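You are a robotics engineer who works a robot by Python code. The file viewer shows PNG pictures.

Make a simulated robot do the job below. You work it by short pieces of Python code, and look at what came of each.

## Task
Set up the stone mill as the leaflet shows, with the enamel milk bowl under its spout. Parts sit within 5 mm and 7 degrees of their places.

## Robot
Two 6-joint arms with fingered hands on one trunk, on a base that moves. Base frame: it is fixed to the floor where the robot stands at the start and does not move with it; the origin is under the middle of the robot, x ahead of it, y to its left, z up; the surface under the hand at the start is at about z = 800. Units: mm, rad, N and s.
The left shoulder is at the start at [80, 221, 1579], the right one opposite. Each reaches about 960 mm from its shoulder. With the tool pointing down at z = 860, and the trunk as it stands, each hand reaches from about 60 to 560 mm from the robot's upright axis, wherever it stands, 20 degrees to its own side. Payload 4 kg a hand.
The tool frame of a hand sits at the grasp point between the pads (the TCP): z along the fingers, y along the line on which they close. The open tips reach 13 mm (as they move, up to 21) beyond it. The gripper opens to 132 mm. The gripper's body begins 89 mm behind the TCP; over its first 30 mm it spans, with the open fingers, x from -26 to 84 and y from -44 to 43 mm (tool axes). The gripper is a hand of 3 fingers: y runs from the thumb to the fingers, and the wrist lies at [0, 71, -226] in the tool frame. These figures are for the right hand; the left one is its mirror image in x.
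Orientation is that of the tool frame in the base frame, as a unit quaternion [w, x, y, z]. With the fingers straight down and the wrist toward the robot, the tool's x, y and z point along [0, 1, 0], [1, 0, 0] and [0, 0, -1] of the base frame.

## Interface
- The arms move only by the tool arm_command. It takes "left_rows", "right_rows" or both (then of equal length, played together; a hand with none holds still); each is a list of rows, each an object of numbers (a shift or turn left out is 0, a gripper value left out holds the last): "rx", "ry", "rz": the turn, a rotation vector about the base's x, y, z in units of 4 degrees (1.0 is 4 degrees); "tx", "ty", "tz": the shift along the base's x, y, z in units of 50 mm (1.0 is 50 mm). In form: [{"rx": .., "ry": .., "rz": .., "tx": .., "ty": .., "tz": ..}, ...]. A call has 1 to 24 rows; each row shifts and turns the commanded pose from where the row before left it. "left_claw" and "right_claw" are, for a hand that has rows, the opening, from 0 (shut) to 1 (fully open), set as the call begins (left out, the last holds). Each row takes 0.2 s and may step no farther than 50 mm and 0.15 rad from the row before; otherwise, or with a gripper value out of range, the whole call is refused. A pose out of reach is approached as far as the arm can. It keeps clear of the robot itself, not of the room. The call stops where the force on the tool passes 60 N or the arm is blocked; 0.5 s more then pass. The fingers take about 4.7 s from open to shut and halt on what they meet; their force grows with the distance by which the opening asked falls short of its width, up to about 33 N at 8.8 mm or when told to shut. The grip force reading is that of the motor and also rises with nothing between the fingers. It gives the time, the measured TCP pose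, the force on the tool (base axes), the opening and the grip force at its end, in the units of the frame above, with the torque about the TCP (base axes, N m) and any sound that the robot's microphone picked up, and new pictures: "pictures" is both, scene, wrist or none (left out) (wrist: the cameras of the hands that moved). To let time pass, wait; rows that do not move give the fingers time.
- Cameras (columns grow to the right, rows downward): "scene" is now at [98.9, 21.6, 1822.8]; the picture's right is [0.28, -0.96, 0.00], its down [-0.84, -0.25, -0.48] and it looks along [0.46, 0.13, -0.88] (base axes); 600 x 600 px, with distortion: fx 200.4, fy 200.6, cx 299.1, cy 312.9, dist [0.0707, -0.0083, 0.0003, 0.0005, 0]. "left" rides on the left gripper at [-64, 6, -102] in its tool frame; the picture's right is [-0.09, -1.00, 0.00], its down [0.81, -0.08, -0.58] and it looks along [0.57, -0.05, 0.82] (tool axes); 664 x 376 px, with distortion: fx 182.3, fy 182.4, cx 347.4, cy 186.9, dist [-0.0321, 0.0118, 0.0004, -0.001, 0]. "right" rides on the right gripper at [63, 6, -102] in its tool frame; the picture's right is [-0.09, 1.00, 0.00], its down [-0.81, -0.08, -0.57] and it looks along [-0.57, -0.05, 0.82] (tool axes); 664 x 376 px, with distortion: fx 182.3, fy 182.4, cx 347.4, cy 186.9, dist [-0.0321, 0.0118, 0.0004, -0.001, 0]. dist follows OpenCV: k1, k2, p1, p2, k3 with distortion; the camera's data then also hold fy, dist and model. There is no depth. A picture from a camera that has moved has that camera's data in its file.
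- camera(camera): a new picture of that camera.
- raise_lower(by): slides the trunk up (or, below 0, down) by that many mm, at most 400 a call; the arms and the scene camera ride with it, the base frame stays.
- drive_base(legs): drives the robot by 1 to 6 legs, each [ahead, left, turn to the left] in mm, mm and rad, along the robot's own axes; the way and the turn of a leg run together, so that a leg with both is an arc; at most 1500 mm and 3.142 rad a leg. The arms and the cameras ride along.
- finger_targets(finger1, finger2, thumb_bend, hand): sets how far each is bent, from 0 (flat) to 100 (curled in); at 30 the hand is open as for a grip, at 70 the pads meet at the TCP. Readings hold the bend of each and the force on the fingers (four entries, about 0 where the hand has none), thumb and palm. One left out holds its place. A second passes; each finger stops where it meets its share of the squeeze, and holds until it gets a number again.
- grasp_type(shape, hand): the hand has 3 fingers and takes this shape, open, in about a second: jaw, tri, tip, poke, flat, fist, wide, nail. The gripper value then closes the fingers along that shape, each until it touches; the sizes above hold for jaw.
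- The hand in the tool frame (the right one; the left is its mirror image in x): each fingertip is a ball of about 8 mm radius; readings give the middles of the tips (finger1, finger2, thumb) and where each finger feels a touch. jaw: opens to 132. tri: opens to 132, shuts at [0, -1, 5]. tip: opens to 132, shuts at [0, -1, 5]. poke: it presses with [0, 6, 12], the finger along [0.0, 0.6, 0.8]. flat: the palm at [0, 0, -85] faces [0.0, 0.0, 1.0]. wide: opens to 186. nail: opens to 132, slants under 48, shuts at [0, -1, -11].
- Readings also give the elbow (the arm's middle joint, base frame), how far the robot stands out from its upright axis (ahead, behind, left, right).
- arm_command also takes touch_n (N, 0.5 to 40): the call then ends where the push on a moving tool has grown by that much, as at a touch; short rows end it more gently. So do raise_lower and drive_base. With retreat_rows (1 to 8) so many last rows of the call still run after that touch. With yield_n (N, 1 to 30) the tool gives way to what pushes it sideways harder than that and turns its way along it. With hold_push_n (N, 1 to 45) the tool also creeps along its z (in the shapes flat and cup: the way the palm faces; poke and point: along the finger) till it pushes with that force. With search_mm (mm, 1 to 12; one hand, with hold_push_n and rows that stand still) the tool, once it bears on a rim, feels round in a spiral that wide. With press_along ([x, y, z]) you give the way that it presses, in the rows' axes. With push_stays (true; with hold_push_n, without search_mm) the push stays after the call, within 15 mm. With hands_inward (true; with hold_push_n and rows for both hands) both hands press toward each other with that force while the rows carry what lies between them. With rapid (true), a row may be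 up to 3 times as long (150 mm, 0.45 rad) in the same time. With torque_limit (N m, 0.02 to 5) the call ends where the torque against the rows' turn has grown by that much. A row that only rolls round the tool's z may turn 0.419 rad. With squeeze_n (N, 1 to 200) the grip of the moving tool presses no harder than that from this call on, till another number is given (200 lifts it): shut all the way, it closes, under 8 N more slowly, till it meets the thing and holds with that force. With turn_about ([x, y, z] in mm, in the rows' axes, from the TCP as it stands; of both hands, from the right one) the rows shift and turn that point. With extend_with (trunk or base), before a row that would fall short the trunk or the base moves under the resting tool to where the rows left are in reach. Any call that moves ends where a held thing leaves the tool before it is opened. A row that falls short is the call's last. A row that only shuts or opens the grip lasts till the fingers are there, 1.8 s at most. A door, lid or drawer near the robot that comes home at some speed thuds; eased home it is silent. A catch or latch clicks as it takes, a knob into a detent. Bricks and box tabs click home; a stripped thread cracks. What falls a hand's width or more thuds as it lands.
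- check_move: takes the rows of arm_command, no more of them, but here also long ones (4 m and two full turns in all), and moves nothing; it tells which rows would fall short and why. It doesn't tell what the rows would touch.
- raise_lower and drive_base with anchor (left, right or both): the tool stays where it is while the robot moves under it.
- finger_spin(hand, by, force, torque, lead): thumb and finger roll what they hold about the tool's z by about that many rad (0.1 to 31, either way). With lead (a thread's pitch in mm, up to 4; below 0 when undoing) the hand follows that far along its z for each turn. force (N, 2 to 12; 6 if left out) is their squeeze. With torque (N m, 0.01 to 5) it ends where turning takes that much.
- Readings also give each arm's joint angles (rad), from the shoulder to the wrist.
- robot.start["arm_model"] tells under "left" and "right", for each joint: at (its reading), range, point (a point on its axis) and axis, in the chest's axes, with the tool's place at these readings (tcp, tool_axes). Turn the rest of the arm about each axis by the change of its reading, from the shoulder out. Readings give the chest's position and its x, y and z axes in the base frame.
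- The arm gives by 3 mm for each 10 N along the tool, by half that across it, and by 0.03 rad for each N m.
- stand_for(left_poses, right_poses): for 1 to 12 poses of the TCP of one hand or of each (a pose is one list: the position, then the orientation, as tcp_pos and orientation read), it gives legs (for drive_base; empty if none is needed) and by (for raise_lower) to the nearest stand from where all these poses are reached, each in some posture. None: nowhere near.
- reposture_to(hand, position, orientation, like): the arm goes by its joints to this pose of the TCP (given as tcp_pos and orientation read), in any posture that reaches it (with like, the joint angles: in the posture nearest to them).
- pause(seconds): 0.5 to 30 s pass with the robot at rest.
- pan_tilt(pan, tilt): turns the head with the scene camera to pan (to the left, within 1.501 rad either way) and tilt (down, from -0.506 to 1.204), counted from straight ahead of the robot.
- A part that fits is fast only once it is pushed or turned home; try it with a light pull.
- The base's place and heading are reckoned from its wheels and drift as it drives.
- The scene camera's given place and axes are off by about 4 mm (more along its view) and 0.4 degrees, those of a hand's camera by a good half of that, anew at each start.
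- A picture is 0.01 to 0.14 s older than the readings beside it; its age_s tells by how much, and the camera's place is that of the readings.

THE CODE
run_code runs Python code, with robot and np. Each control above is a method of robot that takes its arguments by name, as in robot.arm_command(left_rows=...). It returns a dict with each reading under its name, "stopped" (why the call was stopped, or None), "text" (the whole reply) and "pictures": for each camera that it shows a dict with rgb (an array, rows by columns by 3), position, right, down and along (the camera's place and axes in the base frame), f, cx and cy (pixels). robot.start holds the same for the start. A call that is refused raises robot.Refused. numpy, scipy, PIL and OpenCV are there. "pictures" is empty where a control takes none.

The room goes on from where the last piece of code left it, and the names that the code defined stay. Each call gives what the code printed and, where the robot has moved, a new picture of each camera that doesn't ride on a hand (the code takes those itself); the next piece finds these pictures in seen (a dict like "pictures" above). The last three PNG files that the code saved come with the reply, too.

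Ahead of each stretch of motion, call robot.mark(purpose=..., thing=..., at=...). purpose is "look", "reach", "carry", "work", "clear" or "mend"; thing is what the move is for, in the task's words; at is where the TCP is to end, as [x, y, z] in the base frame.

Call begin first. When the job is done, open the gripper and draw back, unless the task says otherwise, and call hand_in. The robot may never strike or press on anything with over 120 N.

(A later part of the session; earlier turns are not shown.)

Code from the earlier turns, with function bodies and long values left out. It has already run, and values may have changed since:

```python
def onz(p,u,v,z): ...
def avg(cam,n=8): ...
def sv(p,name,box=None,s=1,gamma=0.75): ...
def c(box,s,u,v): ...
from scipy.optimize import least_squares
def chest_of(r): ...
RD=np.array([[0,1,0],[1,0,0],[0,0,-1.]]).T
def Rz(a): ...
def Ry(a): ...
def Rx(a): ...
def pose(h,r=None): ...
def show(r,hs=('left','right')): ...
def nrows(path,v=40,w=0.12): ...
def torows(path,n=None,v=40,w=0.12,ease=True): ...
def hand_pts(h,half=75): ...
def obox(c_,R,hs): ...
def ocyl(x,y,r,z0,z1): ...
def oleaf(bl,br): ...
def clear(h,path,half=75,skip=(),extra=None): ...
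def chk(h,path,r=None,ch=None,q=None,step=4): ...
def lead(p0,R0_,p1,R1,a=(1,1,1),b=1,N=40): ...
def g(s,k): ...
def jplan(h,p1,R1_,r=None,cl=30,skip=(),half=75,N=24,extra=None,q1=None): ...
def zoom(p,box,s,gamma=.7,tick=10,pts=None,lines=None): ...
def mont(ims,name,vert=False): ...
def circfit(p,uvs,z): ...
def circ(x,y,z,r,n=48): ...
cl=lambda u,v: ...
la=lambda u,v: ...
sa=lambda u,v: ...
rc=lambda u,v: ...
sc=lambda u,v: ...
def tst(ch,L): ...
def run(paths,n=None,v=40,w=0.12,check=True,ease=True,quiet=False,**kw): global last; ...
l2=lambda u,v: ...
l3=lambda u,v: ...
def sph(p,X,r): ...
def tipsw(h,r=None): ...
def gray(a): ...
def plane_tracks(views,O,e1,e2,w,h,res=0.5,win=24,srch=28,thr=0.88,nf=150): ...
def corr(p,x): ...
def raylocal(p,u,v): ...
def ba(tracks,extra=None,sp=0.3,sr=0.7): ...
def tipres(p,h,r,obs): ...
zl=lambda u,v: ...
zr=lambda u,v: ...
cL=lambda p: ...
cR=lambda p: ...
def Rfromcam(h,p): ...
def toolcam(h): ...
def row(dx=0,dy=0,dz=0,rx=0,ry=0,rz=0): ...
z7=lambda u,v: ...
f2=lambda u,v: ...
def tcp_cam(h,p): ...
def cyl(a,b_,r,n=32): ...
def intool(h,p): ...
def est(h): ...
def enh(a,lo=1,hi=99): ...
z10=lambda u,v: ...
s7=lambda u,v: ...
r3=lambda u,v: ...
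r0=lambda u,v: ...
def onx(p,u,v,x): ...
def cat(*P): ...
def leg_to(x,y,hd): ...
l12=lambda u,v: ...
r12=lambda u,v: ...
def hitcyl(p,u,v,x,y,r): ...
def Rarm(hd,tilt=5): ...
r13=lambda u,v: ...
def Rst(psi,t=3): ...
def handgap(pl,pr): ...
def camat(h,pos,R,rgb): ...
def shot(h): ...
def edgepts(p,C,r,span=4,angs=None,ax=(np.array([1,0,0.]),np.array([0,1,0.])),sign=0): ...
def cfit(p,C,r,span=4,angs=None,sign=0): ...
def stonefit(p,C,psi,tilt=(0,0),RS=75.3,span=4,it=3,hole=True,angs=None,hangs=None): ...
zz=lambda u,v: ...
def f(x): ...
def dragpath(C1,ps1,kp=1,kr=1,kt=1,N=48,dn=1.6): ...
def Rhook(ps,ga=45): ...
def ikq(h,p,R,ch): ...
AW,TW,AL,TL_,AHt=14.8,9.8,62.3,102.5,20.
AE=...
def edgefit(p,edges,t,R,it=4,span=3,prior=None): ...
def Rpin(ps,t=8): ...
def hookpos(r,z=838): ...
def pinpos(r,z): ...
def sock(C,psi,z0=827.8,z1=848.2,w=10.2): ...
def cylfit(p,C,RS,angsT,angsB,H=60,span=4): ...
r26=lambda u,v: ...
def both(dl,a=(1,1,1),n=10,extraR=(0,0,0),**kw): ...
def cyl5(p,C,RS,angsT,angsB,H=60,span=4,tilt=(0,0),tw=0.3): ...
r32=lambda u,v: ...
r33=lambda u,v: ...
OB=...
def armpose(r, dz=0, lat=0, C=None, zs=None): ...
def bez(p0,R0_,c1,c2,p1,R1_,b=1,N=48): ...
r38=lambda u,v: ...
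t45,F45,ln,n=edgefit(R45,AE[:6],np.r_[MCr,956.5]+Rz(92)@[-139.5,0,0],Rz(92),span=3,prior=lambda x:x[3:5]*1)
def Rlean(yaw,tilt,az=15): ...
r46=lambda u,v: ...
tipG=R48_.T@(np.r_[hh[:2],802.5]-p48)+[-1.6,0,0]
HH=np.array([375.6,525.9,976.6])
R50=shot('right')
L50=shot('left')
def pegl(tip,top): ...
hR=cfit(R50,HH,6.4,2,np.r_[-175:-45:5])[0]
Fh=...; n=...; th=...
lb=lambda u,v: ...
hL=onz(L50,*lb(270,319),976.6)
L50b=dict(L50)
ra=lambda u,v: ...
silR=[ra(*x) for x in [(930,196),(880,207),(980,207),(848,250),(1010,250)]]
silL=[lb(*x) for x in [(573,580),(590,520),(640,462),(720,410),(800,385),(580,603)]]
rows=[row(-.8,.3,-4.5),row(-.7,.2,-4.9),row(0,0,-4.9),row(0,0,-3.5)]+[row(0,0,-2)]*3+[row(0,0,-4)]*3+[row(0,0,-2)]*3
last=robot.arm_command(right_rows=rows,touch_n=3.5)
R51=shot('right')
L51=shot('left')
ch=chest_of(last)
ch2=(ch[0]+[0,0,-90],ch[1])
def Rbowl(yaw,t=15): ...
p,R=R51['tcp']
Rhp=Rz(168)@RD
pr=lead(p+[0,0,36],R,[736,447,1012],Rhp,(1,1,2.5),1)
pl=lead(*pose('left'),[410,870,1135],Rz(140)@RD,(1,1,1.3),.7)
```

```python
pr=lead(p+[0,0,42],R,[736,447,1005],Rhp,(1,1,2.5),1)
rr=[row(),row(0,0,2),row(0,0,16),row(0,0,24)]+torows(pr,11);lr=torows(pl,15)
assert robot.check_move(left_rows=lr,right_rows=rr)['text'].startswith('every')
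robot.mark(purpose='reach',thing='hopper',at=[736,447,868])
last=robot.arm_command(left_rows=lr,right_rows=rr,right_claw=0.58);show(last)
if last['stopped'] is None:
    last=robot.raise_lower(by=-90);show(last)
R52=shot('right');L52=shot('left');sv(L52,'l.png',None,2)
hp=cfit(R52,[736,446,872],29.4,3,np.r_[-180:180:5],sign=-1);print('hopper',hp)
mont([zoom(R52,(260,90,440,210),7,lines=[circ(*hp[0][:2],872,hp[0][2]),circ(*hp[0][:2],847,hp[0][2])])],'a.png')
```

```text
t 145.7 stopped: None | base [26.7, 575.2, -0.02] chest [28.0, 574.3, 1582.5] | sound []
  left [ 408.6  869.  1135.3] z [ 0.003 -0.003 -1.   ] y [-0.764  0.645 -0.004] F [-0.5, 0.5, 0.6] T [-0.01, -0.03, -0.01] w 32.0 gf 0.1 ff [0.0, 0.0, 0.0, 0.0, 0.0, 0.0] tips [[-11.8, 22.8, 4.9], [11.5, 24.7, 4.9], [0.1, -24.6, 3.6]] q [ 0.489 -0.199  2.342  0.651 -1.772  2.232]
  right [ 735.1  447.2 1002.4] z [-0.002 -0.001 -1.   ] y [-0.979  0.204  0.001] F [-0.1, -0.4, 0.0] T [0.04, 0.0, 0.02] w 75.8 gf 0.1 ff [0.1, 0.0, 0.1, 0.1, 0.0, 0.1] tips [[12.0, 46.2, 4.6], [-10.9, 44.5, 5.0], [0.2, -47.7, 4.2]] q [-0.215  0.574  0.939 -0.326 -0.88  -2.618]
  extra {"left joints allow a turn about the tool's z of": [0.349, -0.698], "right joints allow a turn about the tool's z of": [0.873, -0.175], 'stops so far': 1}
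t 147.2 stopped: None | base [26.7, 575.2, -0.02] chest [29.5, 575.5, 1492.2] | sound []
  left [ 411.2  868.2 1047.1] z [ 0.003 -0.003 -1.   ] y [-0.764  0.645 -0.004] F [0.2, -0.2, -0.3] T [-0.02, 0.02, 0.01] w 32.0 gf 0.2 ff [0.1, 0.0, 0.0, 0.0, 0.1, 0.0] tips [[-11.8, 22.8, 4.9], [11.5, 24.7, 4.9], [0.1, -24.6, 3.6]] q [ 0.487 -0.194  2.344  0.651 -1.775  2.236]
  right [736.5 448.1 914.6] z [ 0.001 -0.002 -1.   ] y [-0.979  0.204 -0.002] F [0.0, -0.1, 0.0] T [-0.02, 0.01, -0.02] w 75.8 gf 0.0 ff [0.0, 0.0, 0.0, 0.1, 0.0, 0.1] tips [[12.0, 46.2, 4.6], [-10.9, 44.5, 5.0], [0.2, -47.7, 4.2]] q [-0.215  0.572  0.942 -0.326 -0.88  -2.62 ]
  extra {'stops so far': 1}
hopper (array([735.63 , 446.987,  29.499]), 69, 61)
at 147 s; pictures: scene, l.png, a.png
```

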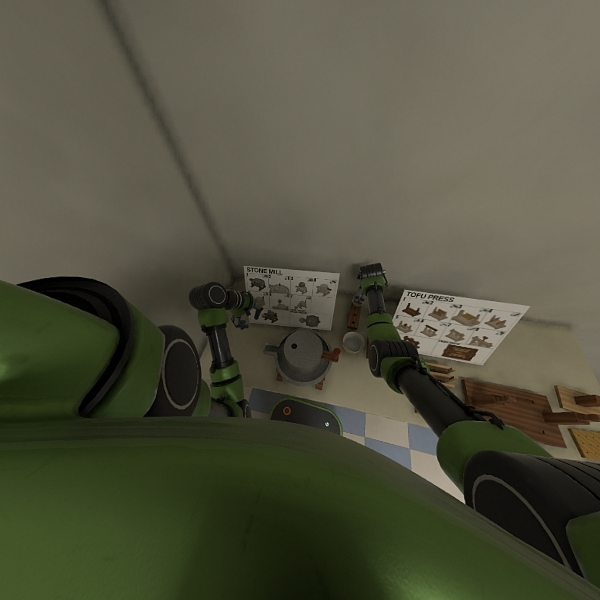

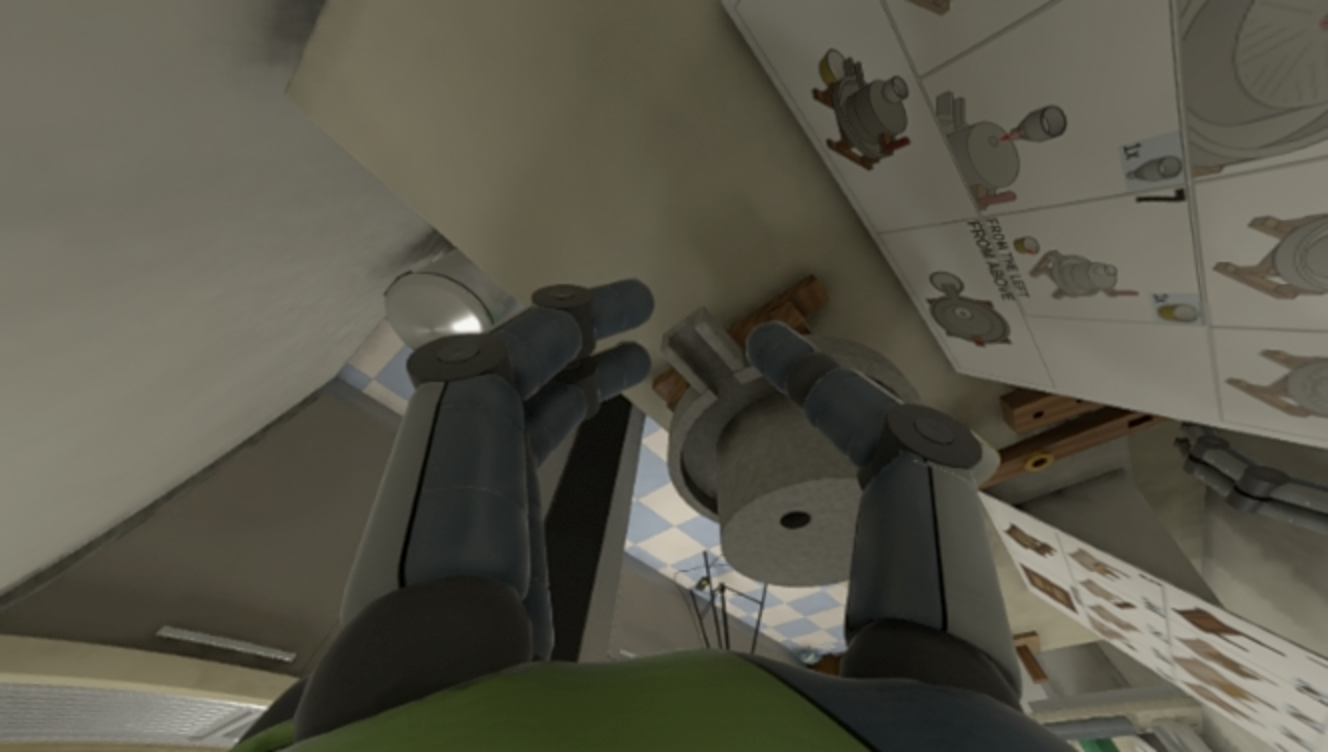

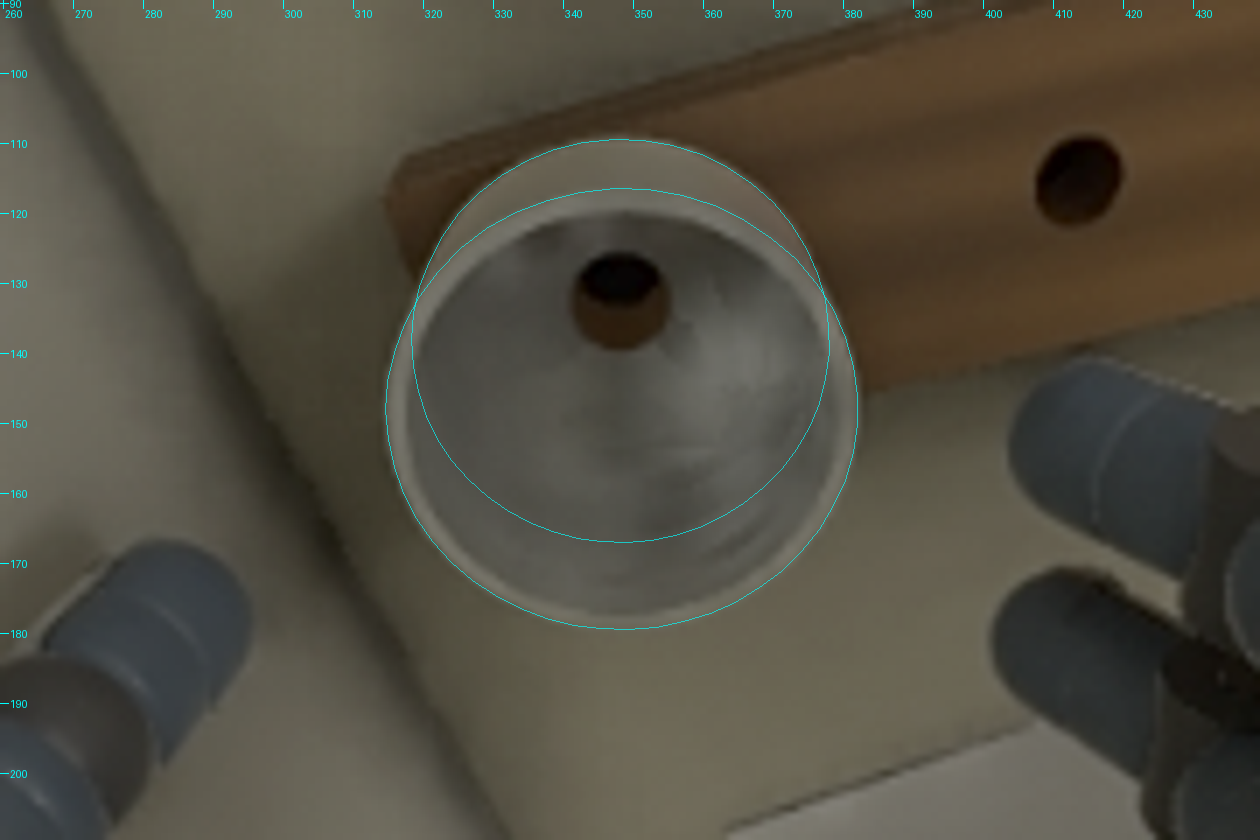

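```python
run({'right':lead(*R52['tcp'],[736.2,447.3,865.5],Rhp,(.6,.6,1),.6)},v=16,right_claw=0.53)
R53=shot('right')
o=[]
for z in [868,870,872,874]: print(z,cfit(R52,[735.6,447,z],29.5,3,sign=-1)[0],cfit(R53,[735.6,447,z],29.5,3,sign=-1)[0])
p,R=R53['tcp'];hc=cfit(R53,[735.6,447,871],29.7,3,sign=-1)[0];off=R.T@(np.r_[hc[:2],860]-p);print('in tool',off)
if np.hypot(off[0],off[1]-.6)<2.5:
    d=R@[off[0],off[1]-.6,0]
    last=robot.arm_command(right_rows=[row(d[0]*.7,d[1]*.7,0)]+[row()]*4,right_claw=0,squeeze_n=12);show(last,['right'])
R54=shot('right');mont([zoom(R53,(280,110,410,235),5),zoom(R54,(280,110,410,235),5)],'a.png')
```

```text
t 149.0 stopped: None | base [26.7, 575.2, -0.02] chest [27.9, 574.1, 1493.0] | sound []
  right [736.3 447.7 863.3] z [ 0.004  0.001 -1.   ] y [-0.977  0.211 -0.004] F [-1.1, 0.4, -0.3] T [0.03, -0.01, 0.02] w 69.6 gf 0.1 ff [0.0, 0.0, 0.1, 0.0, 0.1, 0.0] tips [[11.9, 43.7, 5.5], [-12.7, 43.6, 5.1], [0.4, -44.1, 4.1]] q [-0.216  0.634  0.686 -0.407 -0.696 -2.503]
  extra {"right joints allow a turn about the tool's z of": [0.524, -0.175], 'stops so far': 1}
868 [736.101 448.689  30.303] [736.462 448.879  30.563]
870 [735.866 447.848  29.909] [736.067 447.563  29.951]
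872 [735.618 447.004  29.502] [735.665 446.272  29.358]
874 [735.396 446.151  29.098] [735.286 444.974  28.759]
in tool [ 0.292 -0.116  3.705]
t 151.2 stopped: None | base [26.7, 575.2, -0.02] chest [28.1, 574.1, 1492.9] | sound []
  right [736.3 447.7 863. ] z [ 0.004  0.001 -1.   ] y [-0.977  0.211 -0.004] F [-0.1, 0.2, 0.6] T [0.02, 0.0, 0.01] w 49.8 gf 11.6 ff [6.1, 5.2, 0.0, 0.0, 11.1, 0.1] tips [[12.3, 34.4, 5.5], [-12.0, 32.9, 5.4], [0.0, -33.6, 3.4]] q [-0.216  0.634  0.686 -0.407 -0.696 -2.503]
  extra {'left_mean force': [0.06, 0.16, 0.15], 'right_mean force': [-0.16, 0.27, -0.1], 'right_touch': [[9.0, 29.1, 4.5], [-7.6, 28.9, 4.9], [0.0, -27.0, 3.5]], "right joints allow a turn about the tool's z of": [0.524, -0.175], 'stops so far': 1}
at 151 s; pictures: scene, a.png
```

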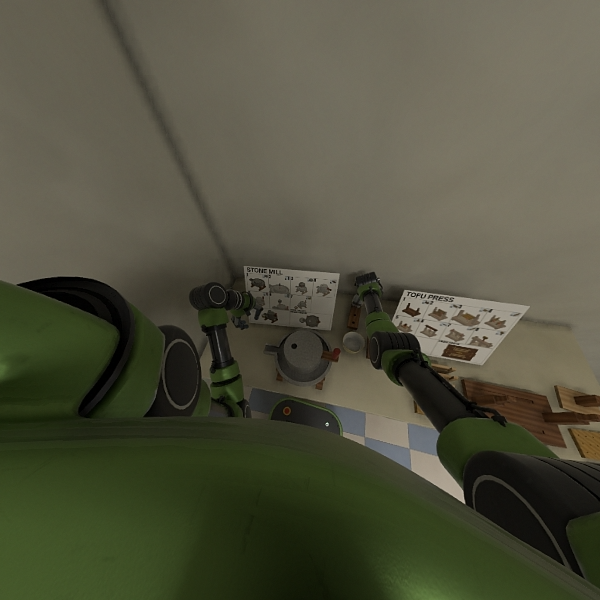

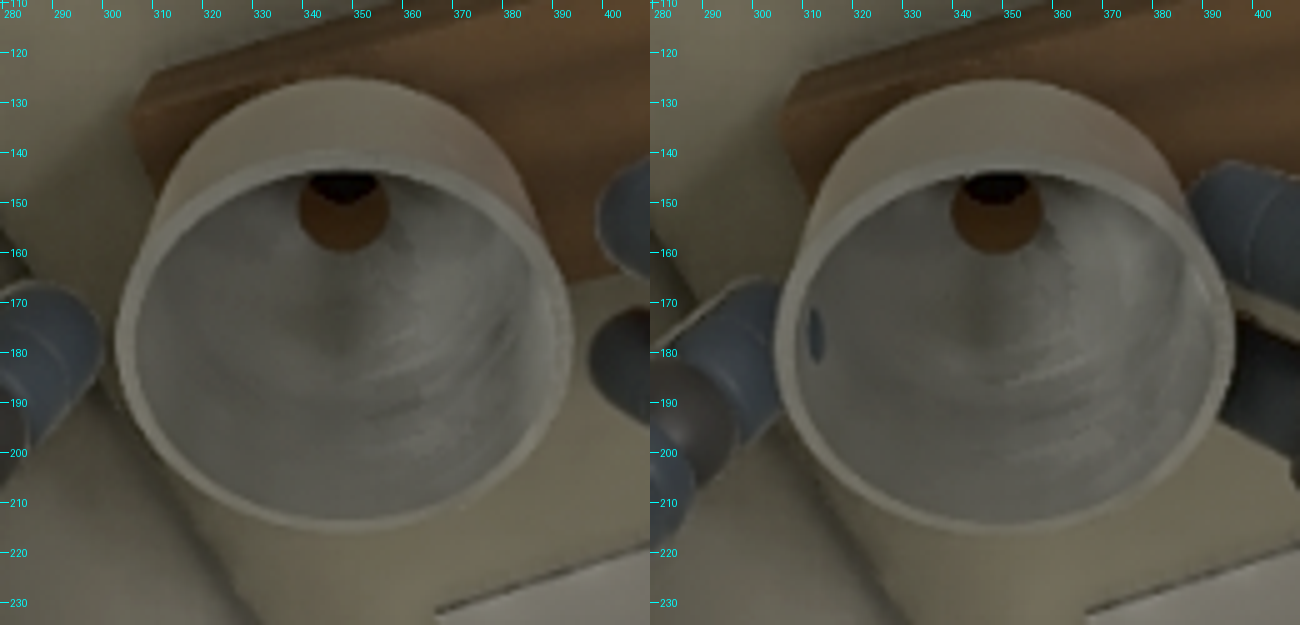

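```python
FHw=np.r_[np.array([370.5,647.6])+36.2*Rz(92)[:2,0],993.5];print(FHw)
p,R=R54['tcp'];Rhq=Rz(178)@RD
ext=[((0,0,5),30),((0,0,48),11)]
pr=bez(p+[0,0,42],R,[-60,-10,150],[190,-60,30],FHw+[0,0,76],Rhq)
E,Mg,Q=chk('right',pr);cc=clear('right',pr,half=34,skip=['hopper','table'],extra=ext);print(E.max(),Mg.min(),cc,nrows(pr,38));print(handgap(([pose('left')[0]]*2,[pose('left')[1]]*2),pr))
rows=[row(0,0,d) for d in [3,7,12,20]]+torows(pr,v=38)
assert len(rows)<=24 and min(v[0] for k,v in cc.items() if k!='stone')>25 and robot.check_move(right_rows=rows)['text'].startswith('every')
robot.mark(purpose='carry',thing='hopper',at=[369,684,1035])
last=robot.arm_command(right_rows=rows);show(last,['right'])
R55=shot('right');L55=shot('left')
mont([zoom(R55,(230,30,470,240),3.2,tick=20,lines=[circ(*FHw,11.35),circ(370.5,647.6,993.5,75.2)]),zoom(L55,(350,230,440,345),6.5,lines=[circ(*FHw,11.35)])],'a.png')
```

```text
[369.237 683.778 993.5  ]
0.0 0.24 {'leafM': (50, 's0.40', 'pt10'), 'leafT': (51, 's0.08', 'pt7'), 'stone': (16, 's1.00', 'pt11')} 15
[364. 362. 352. 332. 301. 263. 228. 188. 157. 121. 101.]
t 155.5 stopped: None | base [26.7, 575.2, -0.02] chest [26.0, 574.6, 1493.7] | sound []
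  right [ 368.3  683.6 1071.8] z [ 0.001 -0.004 -1.   ] y [-1.     0.03  -0.001] F [-0.7, 0.3, -1.5] T [0.0, -0.01, -0.02] w 49.8 gf 12.3 ff [6.2, 5.1, 0.0, 0.0, 11.2, 0.0] tips [[12.3, 34.4, 5.5], [-12.0, 32.9, 5.4], [0.0, -33.6, 3.4]] q [-1.063  0.136  2.061 -0.616 -1.773 -2.335]
  extra {'right_touch': [[9.2, 29.2, 5.3], [-7.1, 28.8, 5.0], [-0.2, -27.2, 4.4]], "right joints allow a turn about the tool's z of": [0.349, -0.698], 'stops so far': 1}
at 156 s; pictures: scene, a.png
```

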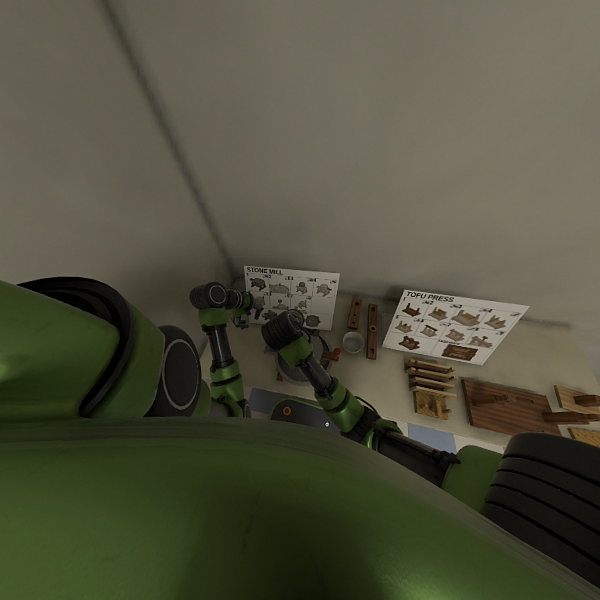

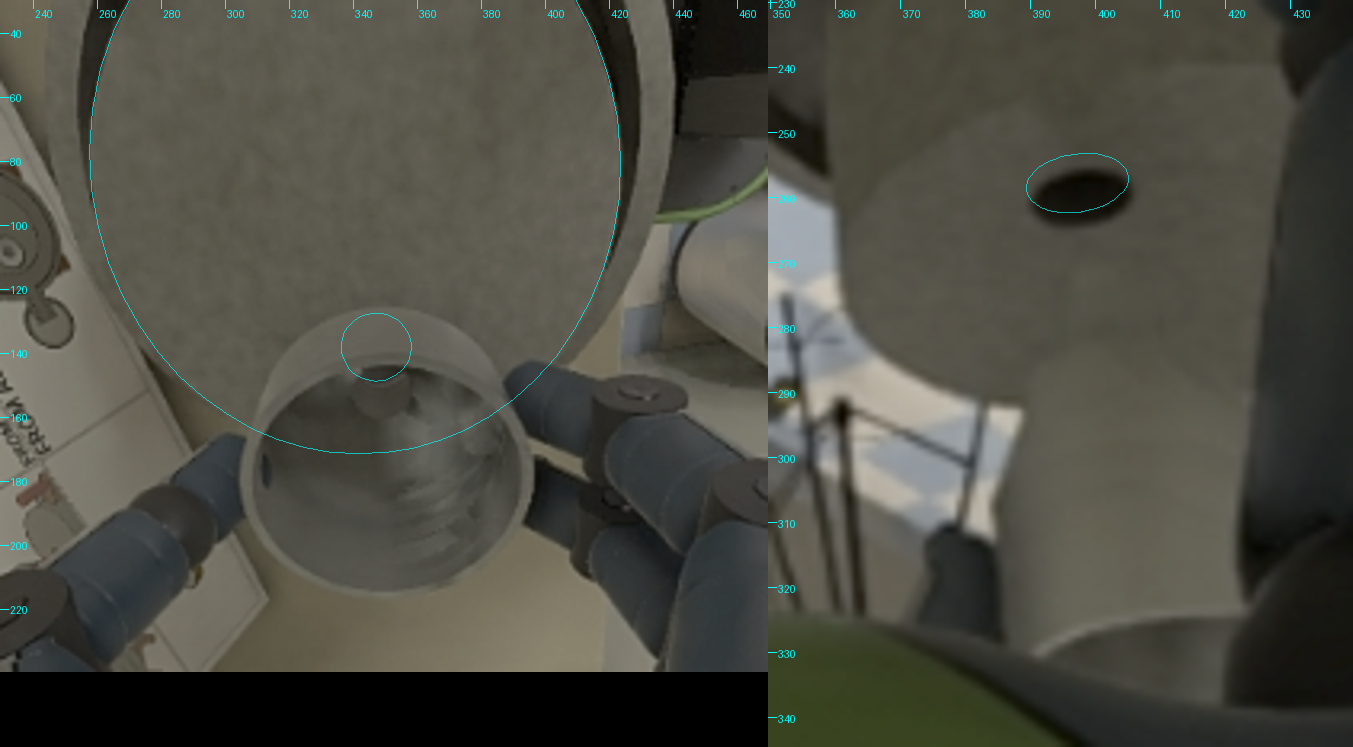

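```python
L56=shot('left');R56=shot('right');S56=avg('scene')
sv(L56,'a.png',(0,0,664,376),2);sv(R56,'b.png',(0,0,664,376),2);sv(S56,'c.png',(150,150,450,450),3)
print(est('right'),est('left'))
```

```text
(array([ 368.499,  683.727, 1070.551]), array([[-0.031, -1.   ,  0.   ],
       [-1.   ,  0.031, -0.004],
       [ 0.004, -0.   , -1.   ]])) (array([ 410.354,  868.105, 1044.569]), array([[-0.646, -0.764,  0.002],
       [-0.764,  0.646, -0.003],
       [ 0.002, -0.003, -1.   ]]))
at 156 s; pictures: a.png, b.png, c.png
```

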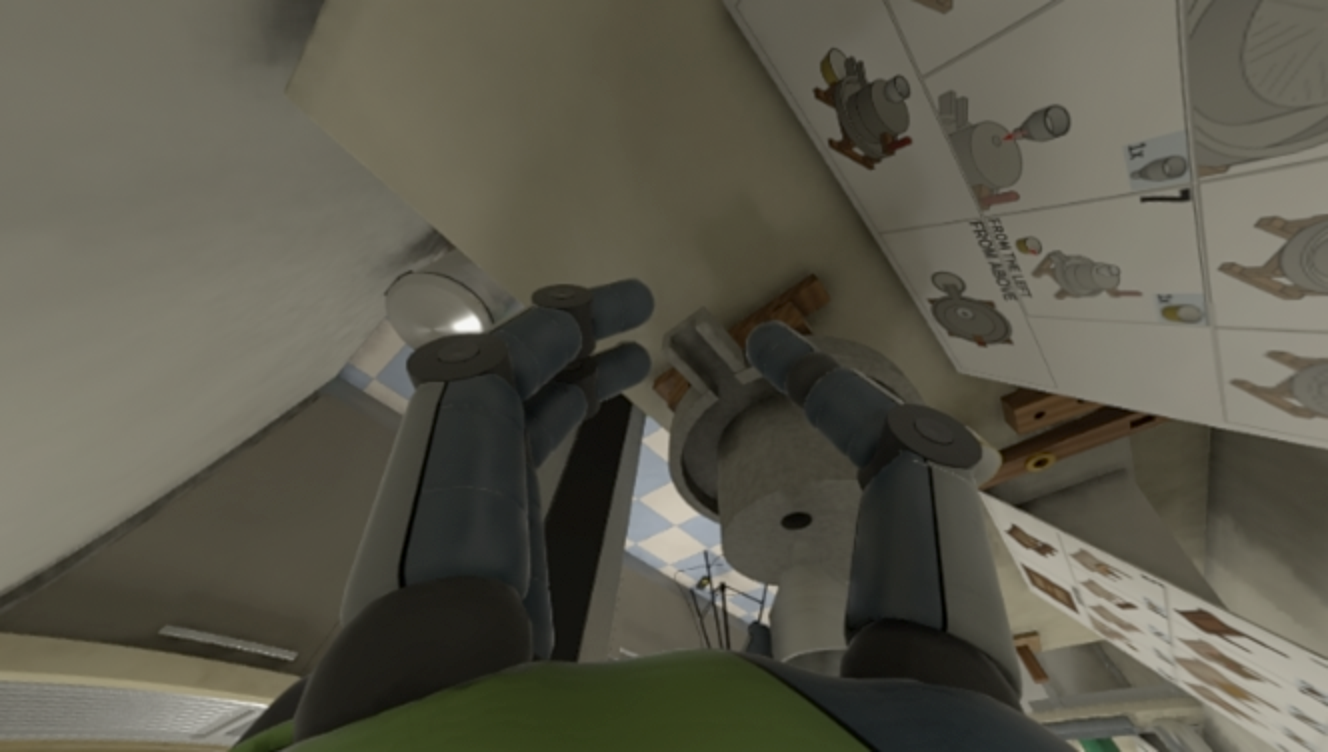

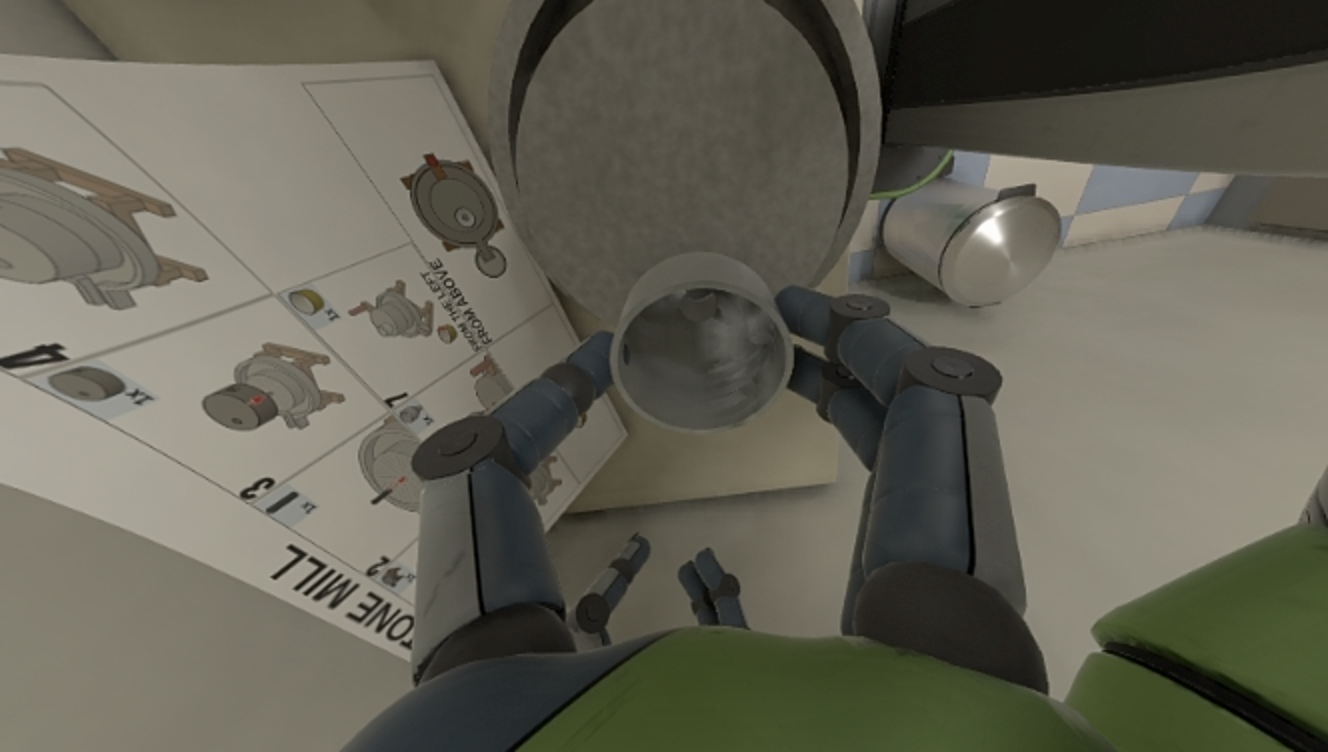

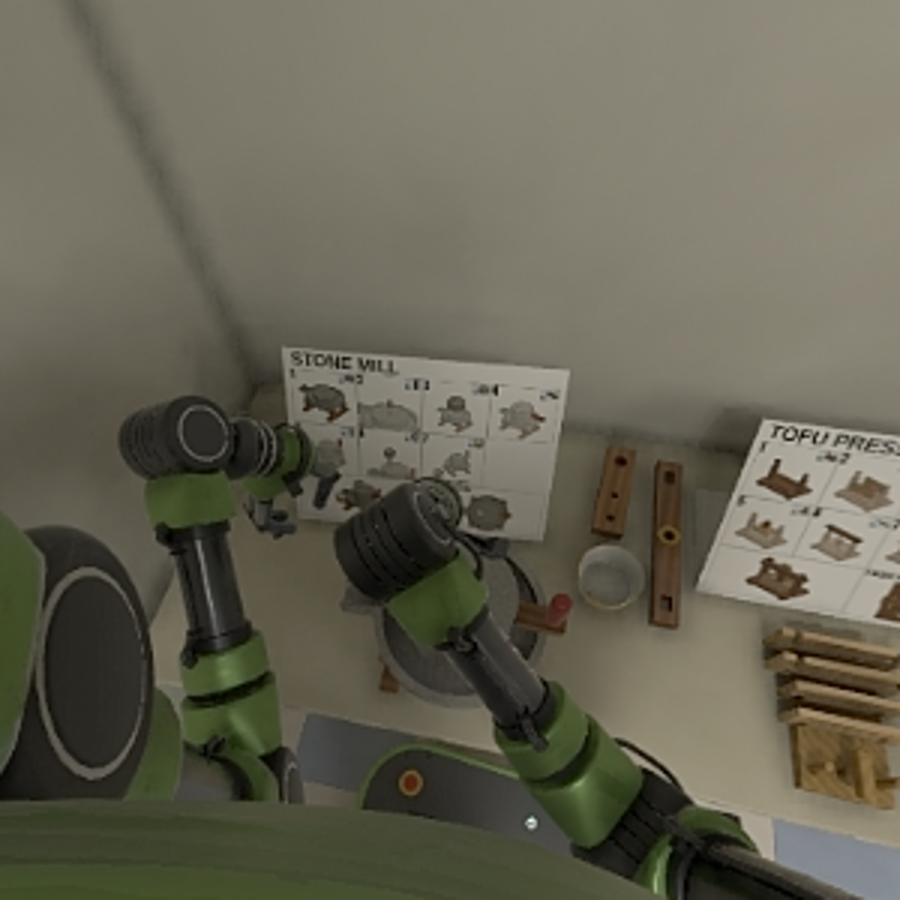

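```python
pr,Rr=est('right')
hc=pr+Rr@np.array([0,0.7,-7])
def stretch(p,box,lo=None,hi=None):
    a=p['rgb'].astype(float);s=a[box[1]:box[3],box[0]:box[2]]
    lo=np.percentile(s,3) if lo is None else lo;hi=np.percentile(s,99.5) if hi is None else hi
    q=dict(p);q['rgb']=np.clip((a-lo)/(hi-lo)*255,0,255);return q
box=(365,240,440,340)
Ls=stretch(L56,box,35,85)
lines=[circ(*FHw,11.35),circ(hc[0],hc[1],hc[2],30),[[hc[0],hc[1],hc[2]],[hc[0],hc[1],993.5]]]
box2=(295,115,410,225)
mont([zoom(Ls,box,8,gamma=1),zoom(Ls,box,8,gamma=1,lines=lines)],'a.png')
Rs=stretch(R56,box2)
mont([zoom(Rs,box2,6,gamma=1),zoom(Rs,box2,6,gamma=1,lines=lines+[circ(hc[0],hc[1],hc[2]-25,30)])],'b.png')
print(hc, cfit(L56,FHw,11.35,3), cfit(L56,FHw+[0,0,2],11.35,3))
```

```text
[ 367.797  683.775 1077.55 ] (array([367.831, 678.654,  11.304]), 22, 22) (array([368.532, 681.203,  11.18 ]), 64, 64)
at 156 s; pictures: a.png, b.png
```

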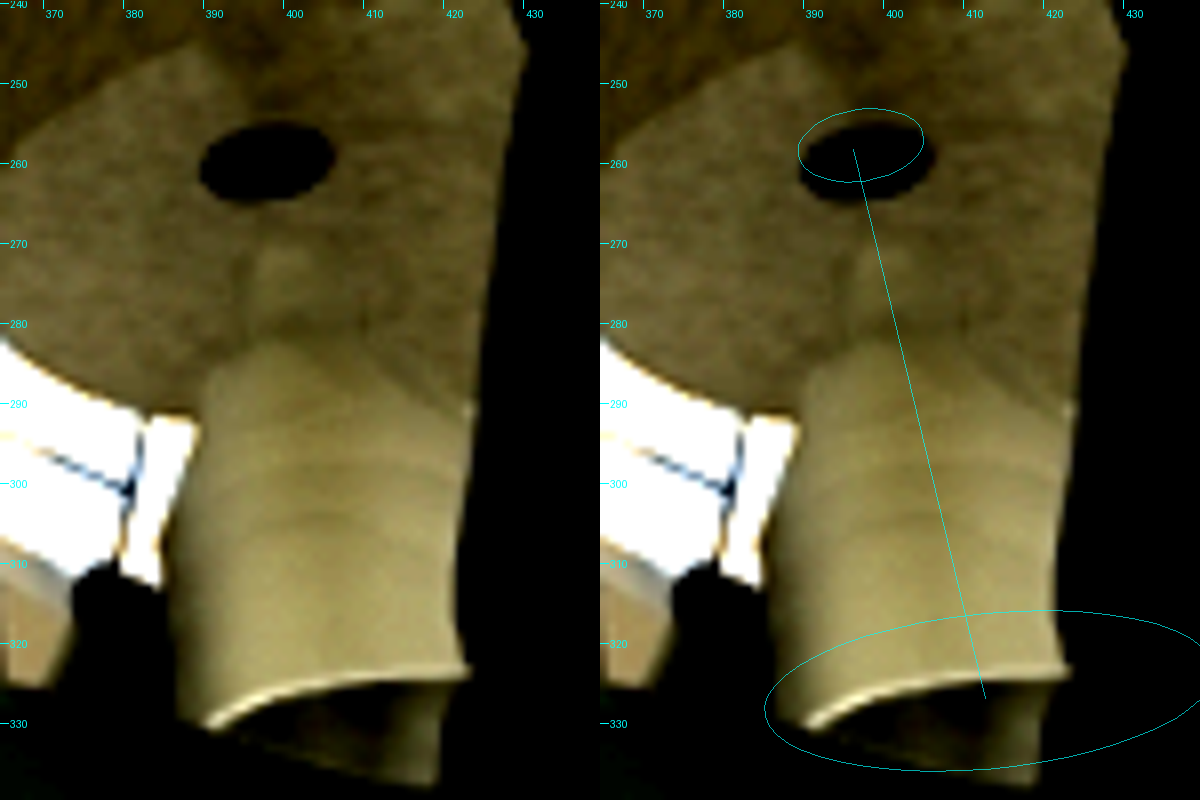

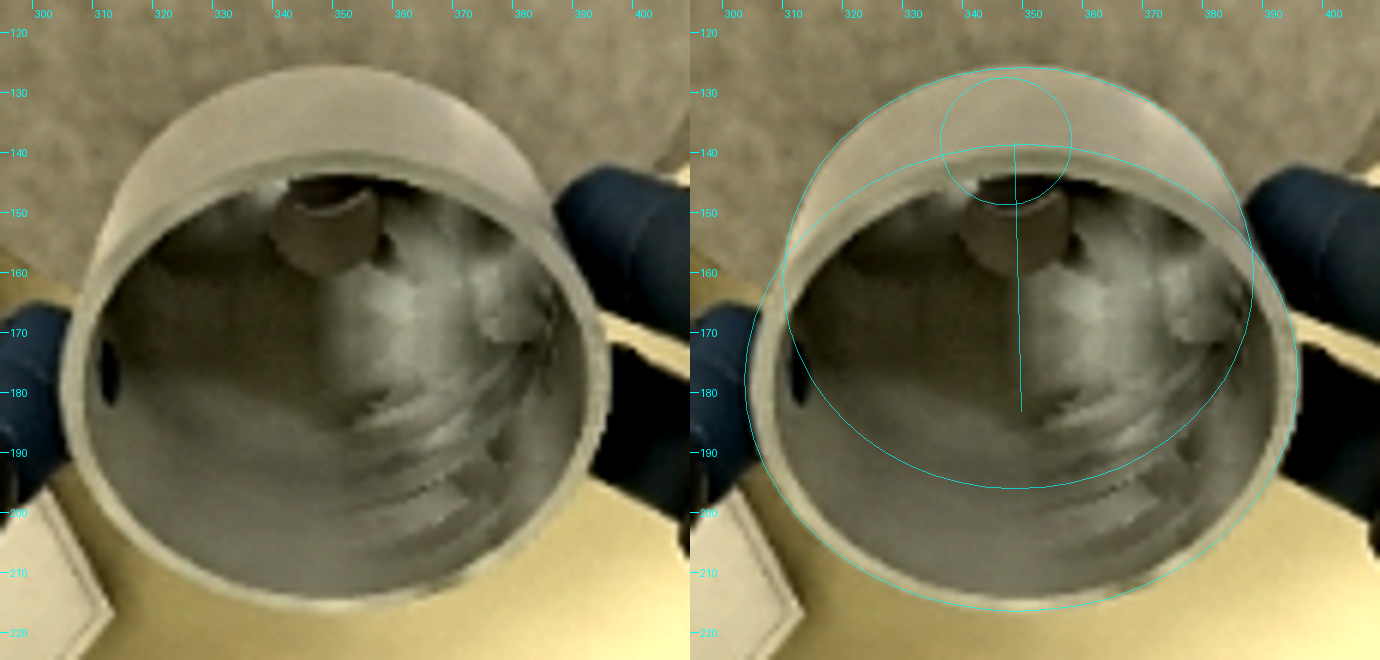

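```python
robot.mark(purpose='carry',thing='hopper',at=[369.5,683.7,1034])
rows=[row(dx=1.0,dz=-4),row(dx=0.2,dz=-5)]+[row(dz=-4.5)]*5+[row(dz=-3)]*3+[row(dz=-2)]*4
print(robot.check_move(right_rows=rows)['text'])
last=robot.arm_command(right_rows=rows,touch_n=3.5);show(last,('right',))
L57=shot('left');R57=shot('right')
pr,Rr=est('right');hc=pr+Rr@np.array([0,0.7,-7]);print(pr,hc)
lines=[circ(*FHw,11.35),circ(hc[0],hc[1],hc[2],30),[[hc[0],hc[1],hc[2]],[hc[0],hc[1],993.5]]]
box=(365,230,440,330)
Ls=stretch(L57,box,30,90);Rs=stretch(R57,box2)
mont([zoom(Ls,box,8,gamma=1),zoom(Ls,box,8,gamma=1,lines=lines)],'a.png')
mont([zoom(Rs,box2,6,gamma=1),zoom(Rs,box2,6,gamma=1,lines=lines+[circ(hc[0],hc[1],hc[2]-25,30)])],'b.png')
```

```text
every row is in reach
right fingertips at the last pose, as now bent (base frame): [[336.0, 672.0, 1017.0], [338.0, 696.0, 1017.0], [403.0, 682.0, 1018.0]]
t 157.3 stopped: stopped in row 6 (right hand): the force on the tool changed by as much as was asked; the commanded pose now lies on the row's line, as far along as the tool got | base [26.7, 575.2, -0.02] chest [26.1, 574.5, 1493.6] | sound []
  right [ 369.7  684.6 1052.2] z [-0.001 -0.004 -1.   ] y [-1.     0.028  0.001] F [-0.4, -0.7, 0.7] T [-0.01, 0.04, 0.0] w 50.1 gf 11.9 ff [6.7, 5.9, 0.0, 0.0, 11.6, 0.1] tips [[11.9, 32.7, 4.7], [-12.0, 32.9, 5.4], [-0.1, -33.9, 4.1]] q [-1.058  0.115  2.03  -0.606 -1.726 -2.309]
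  extra {'right_touch': [[8.4, 27.3, 5.3], [-8.4, 28.3, 5.0], [-0.1, -27.9, 4.7]], "right joints allow a turn about the tool's z of": [0.524, -0.698], 'stops so far': 1, 'stopped in row 6 (right hand)': "the force on the tool changed by as much as was asked; the commanded pose now lies on the row's line, as far along as the tool got"}
[ 370.71   683.78  1051.649] [ 370.017  683.826 1058.65 ]
at 157 s; pictures: scene, a.png, b.png
```

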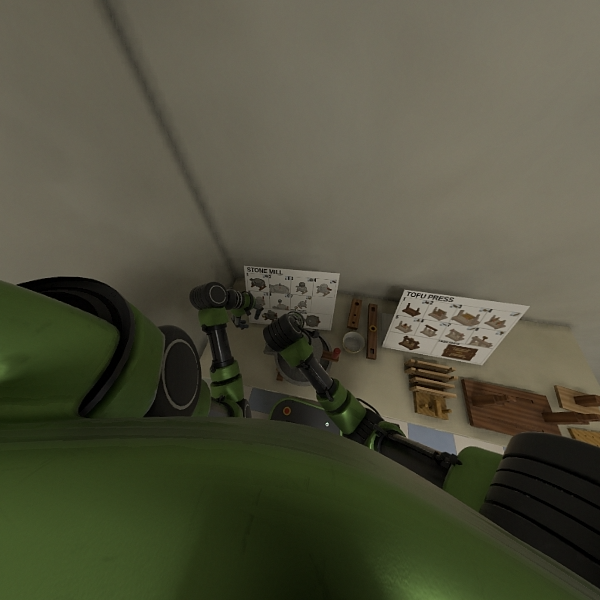

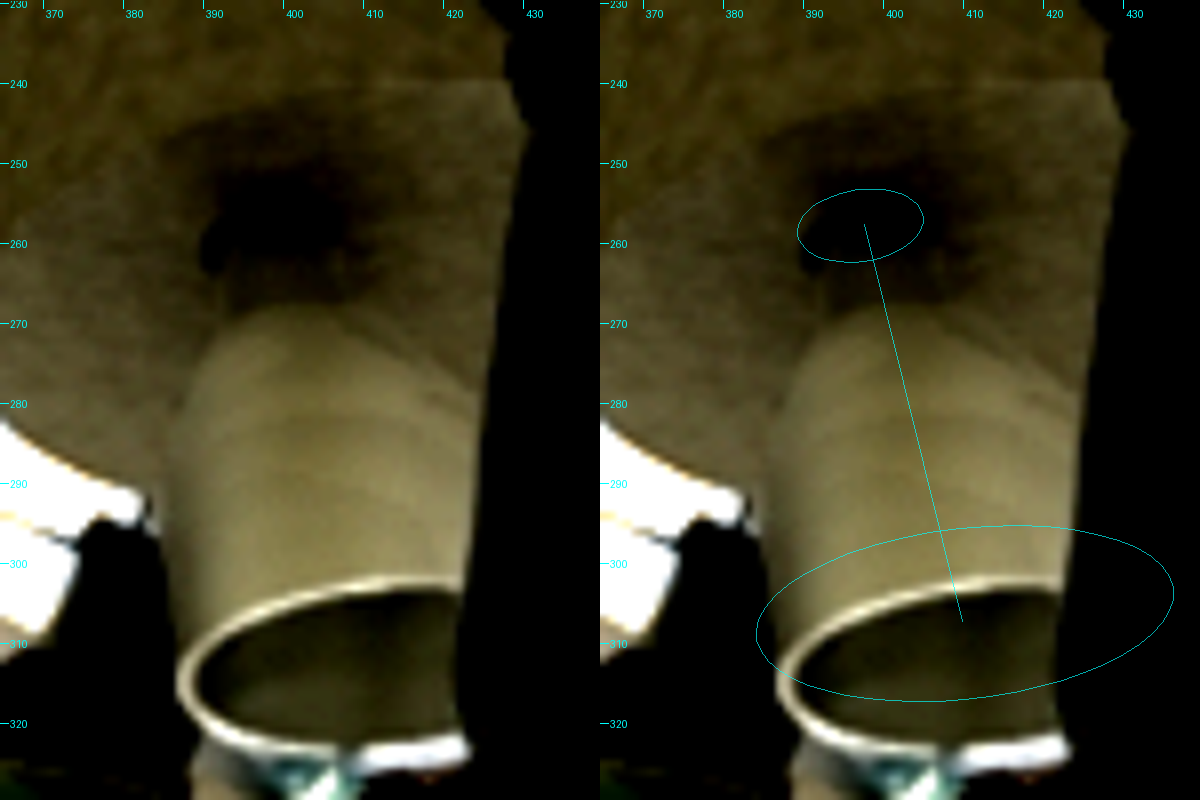

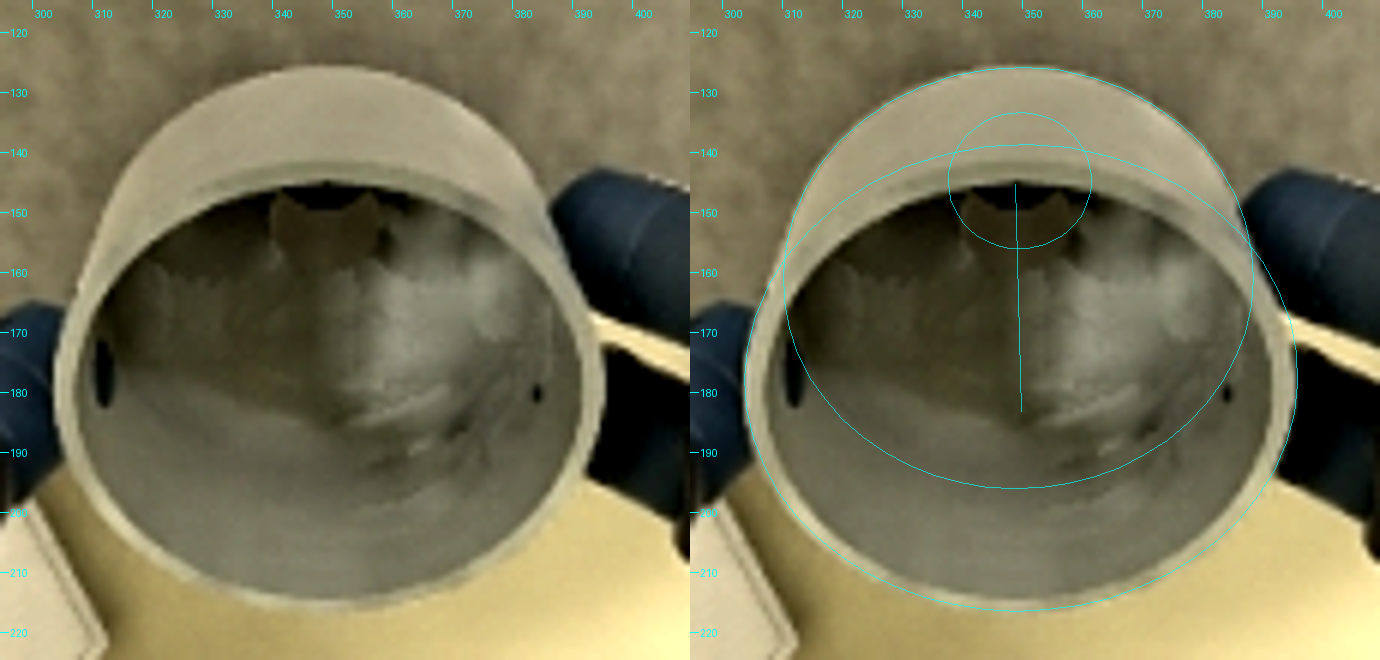

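```python
box=(380,245,420,290)
mont([zoom(stretch(L56,box,10,75),box,16,gamma=1,tick=5),zoom(stretch(L57,box,10,65),box,16,gamma=1,tick=5)],'a.png')
box=(330,135,368,168)
mont([zoom(stretch(R56,box,10,90),box,18,gamma=1,tick=5),zoom(stretch(R57,box,10,90),box,18,gamma=1,tick=5)],'b.png')
```

```text
at 157 s; pictures: a.png, b.png
```

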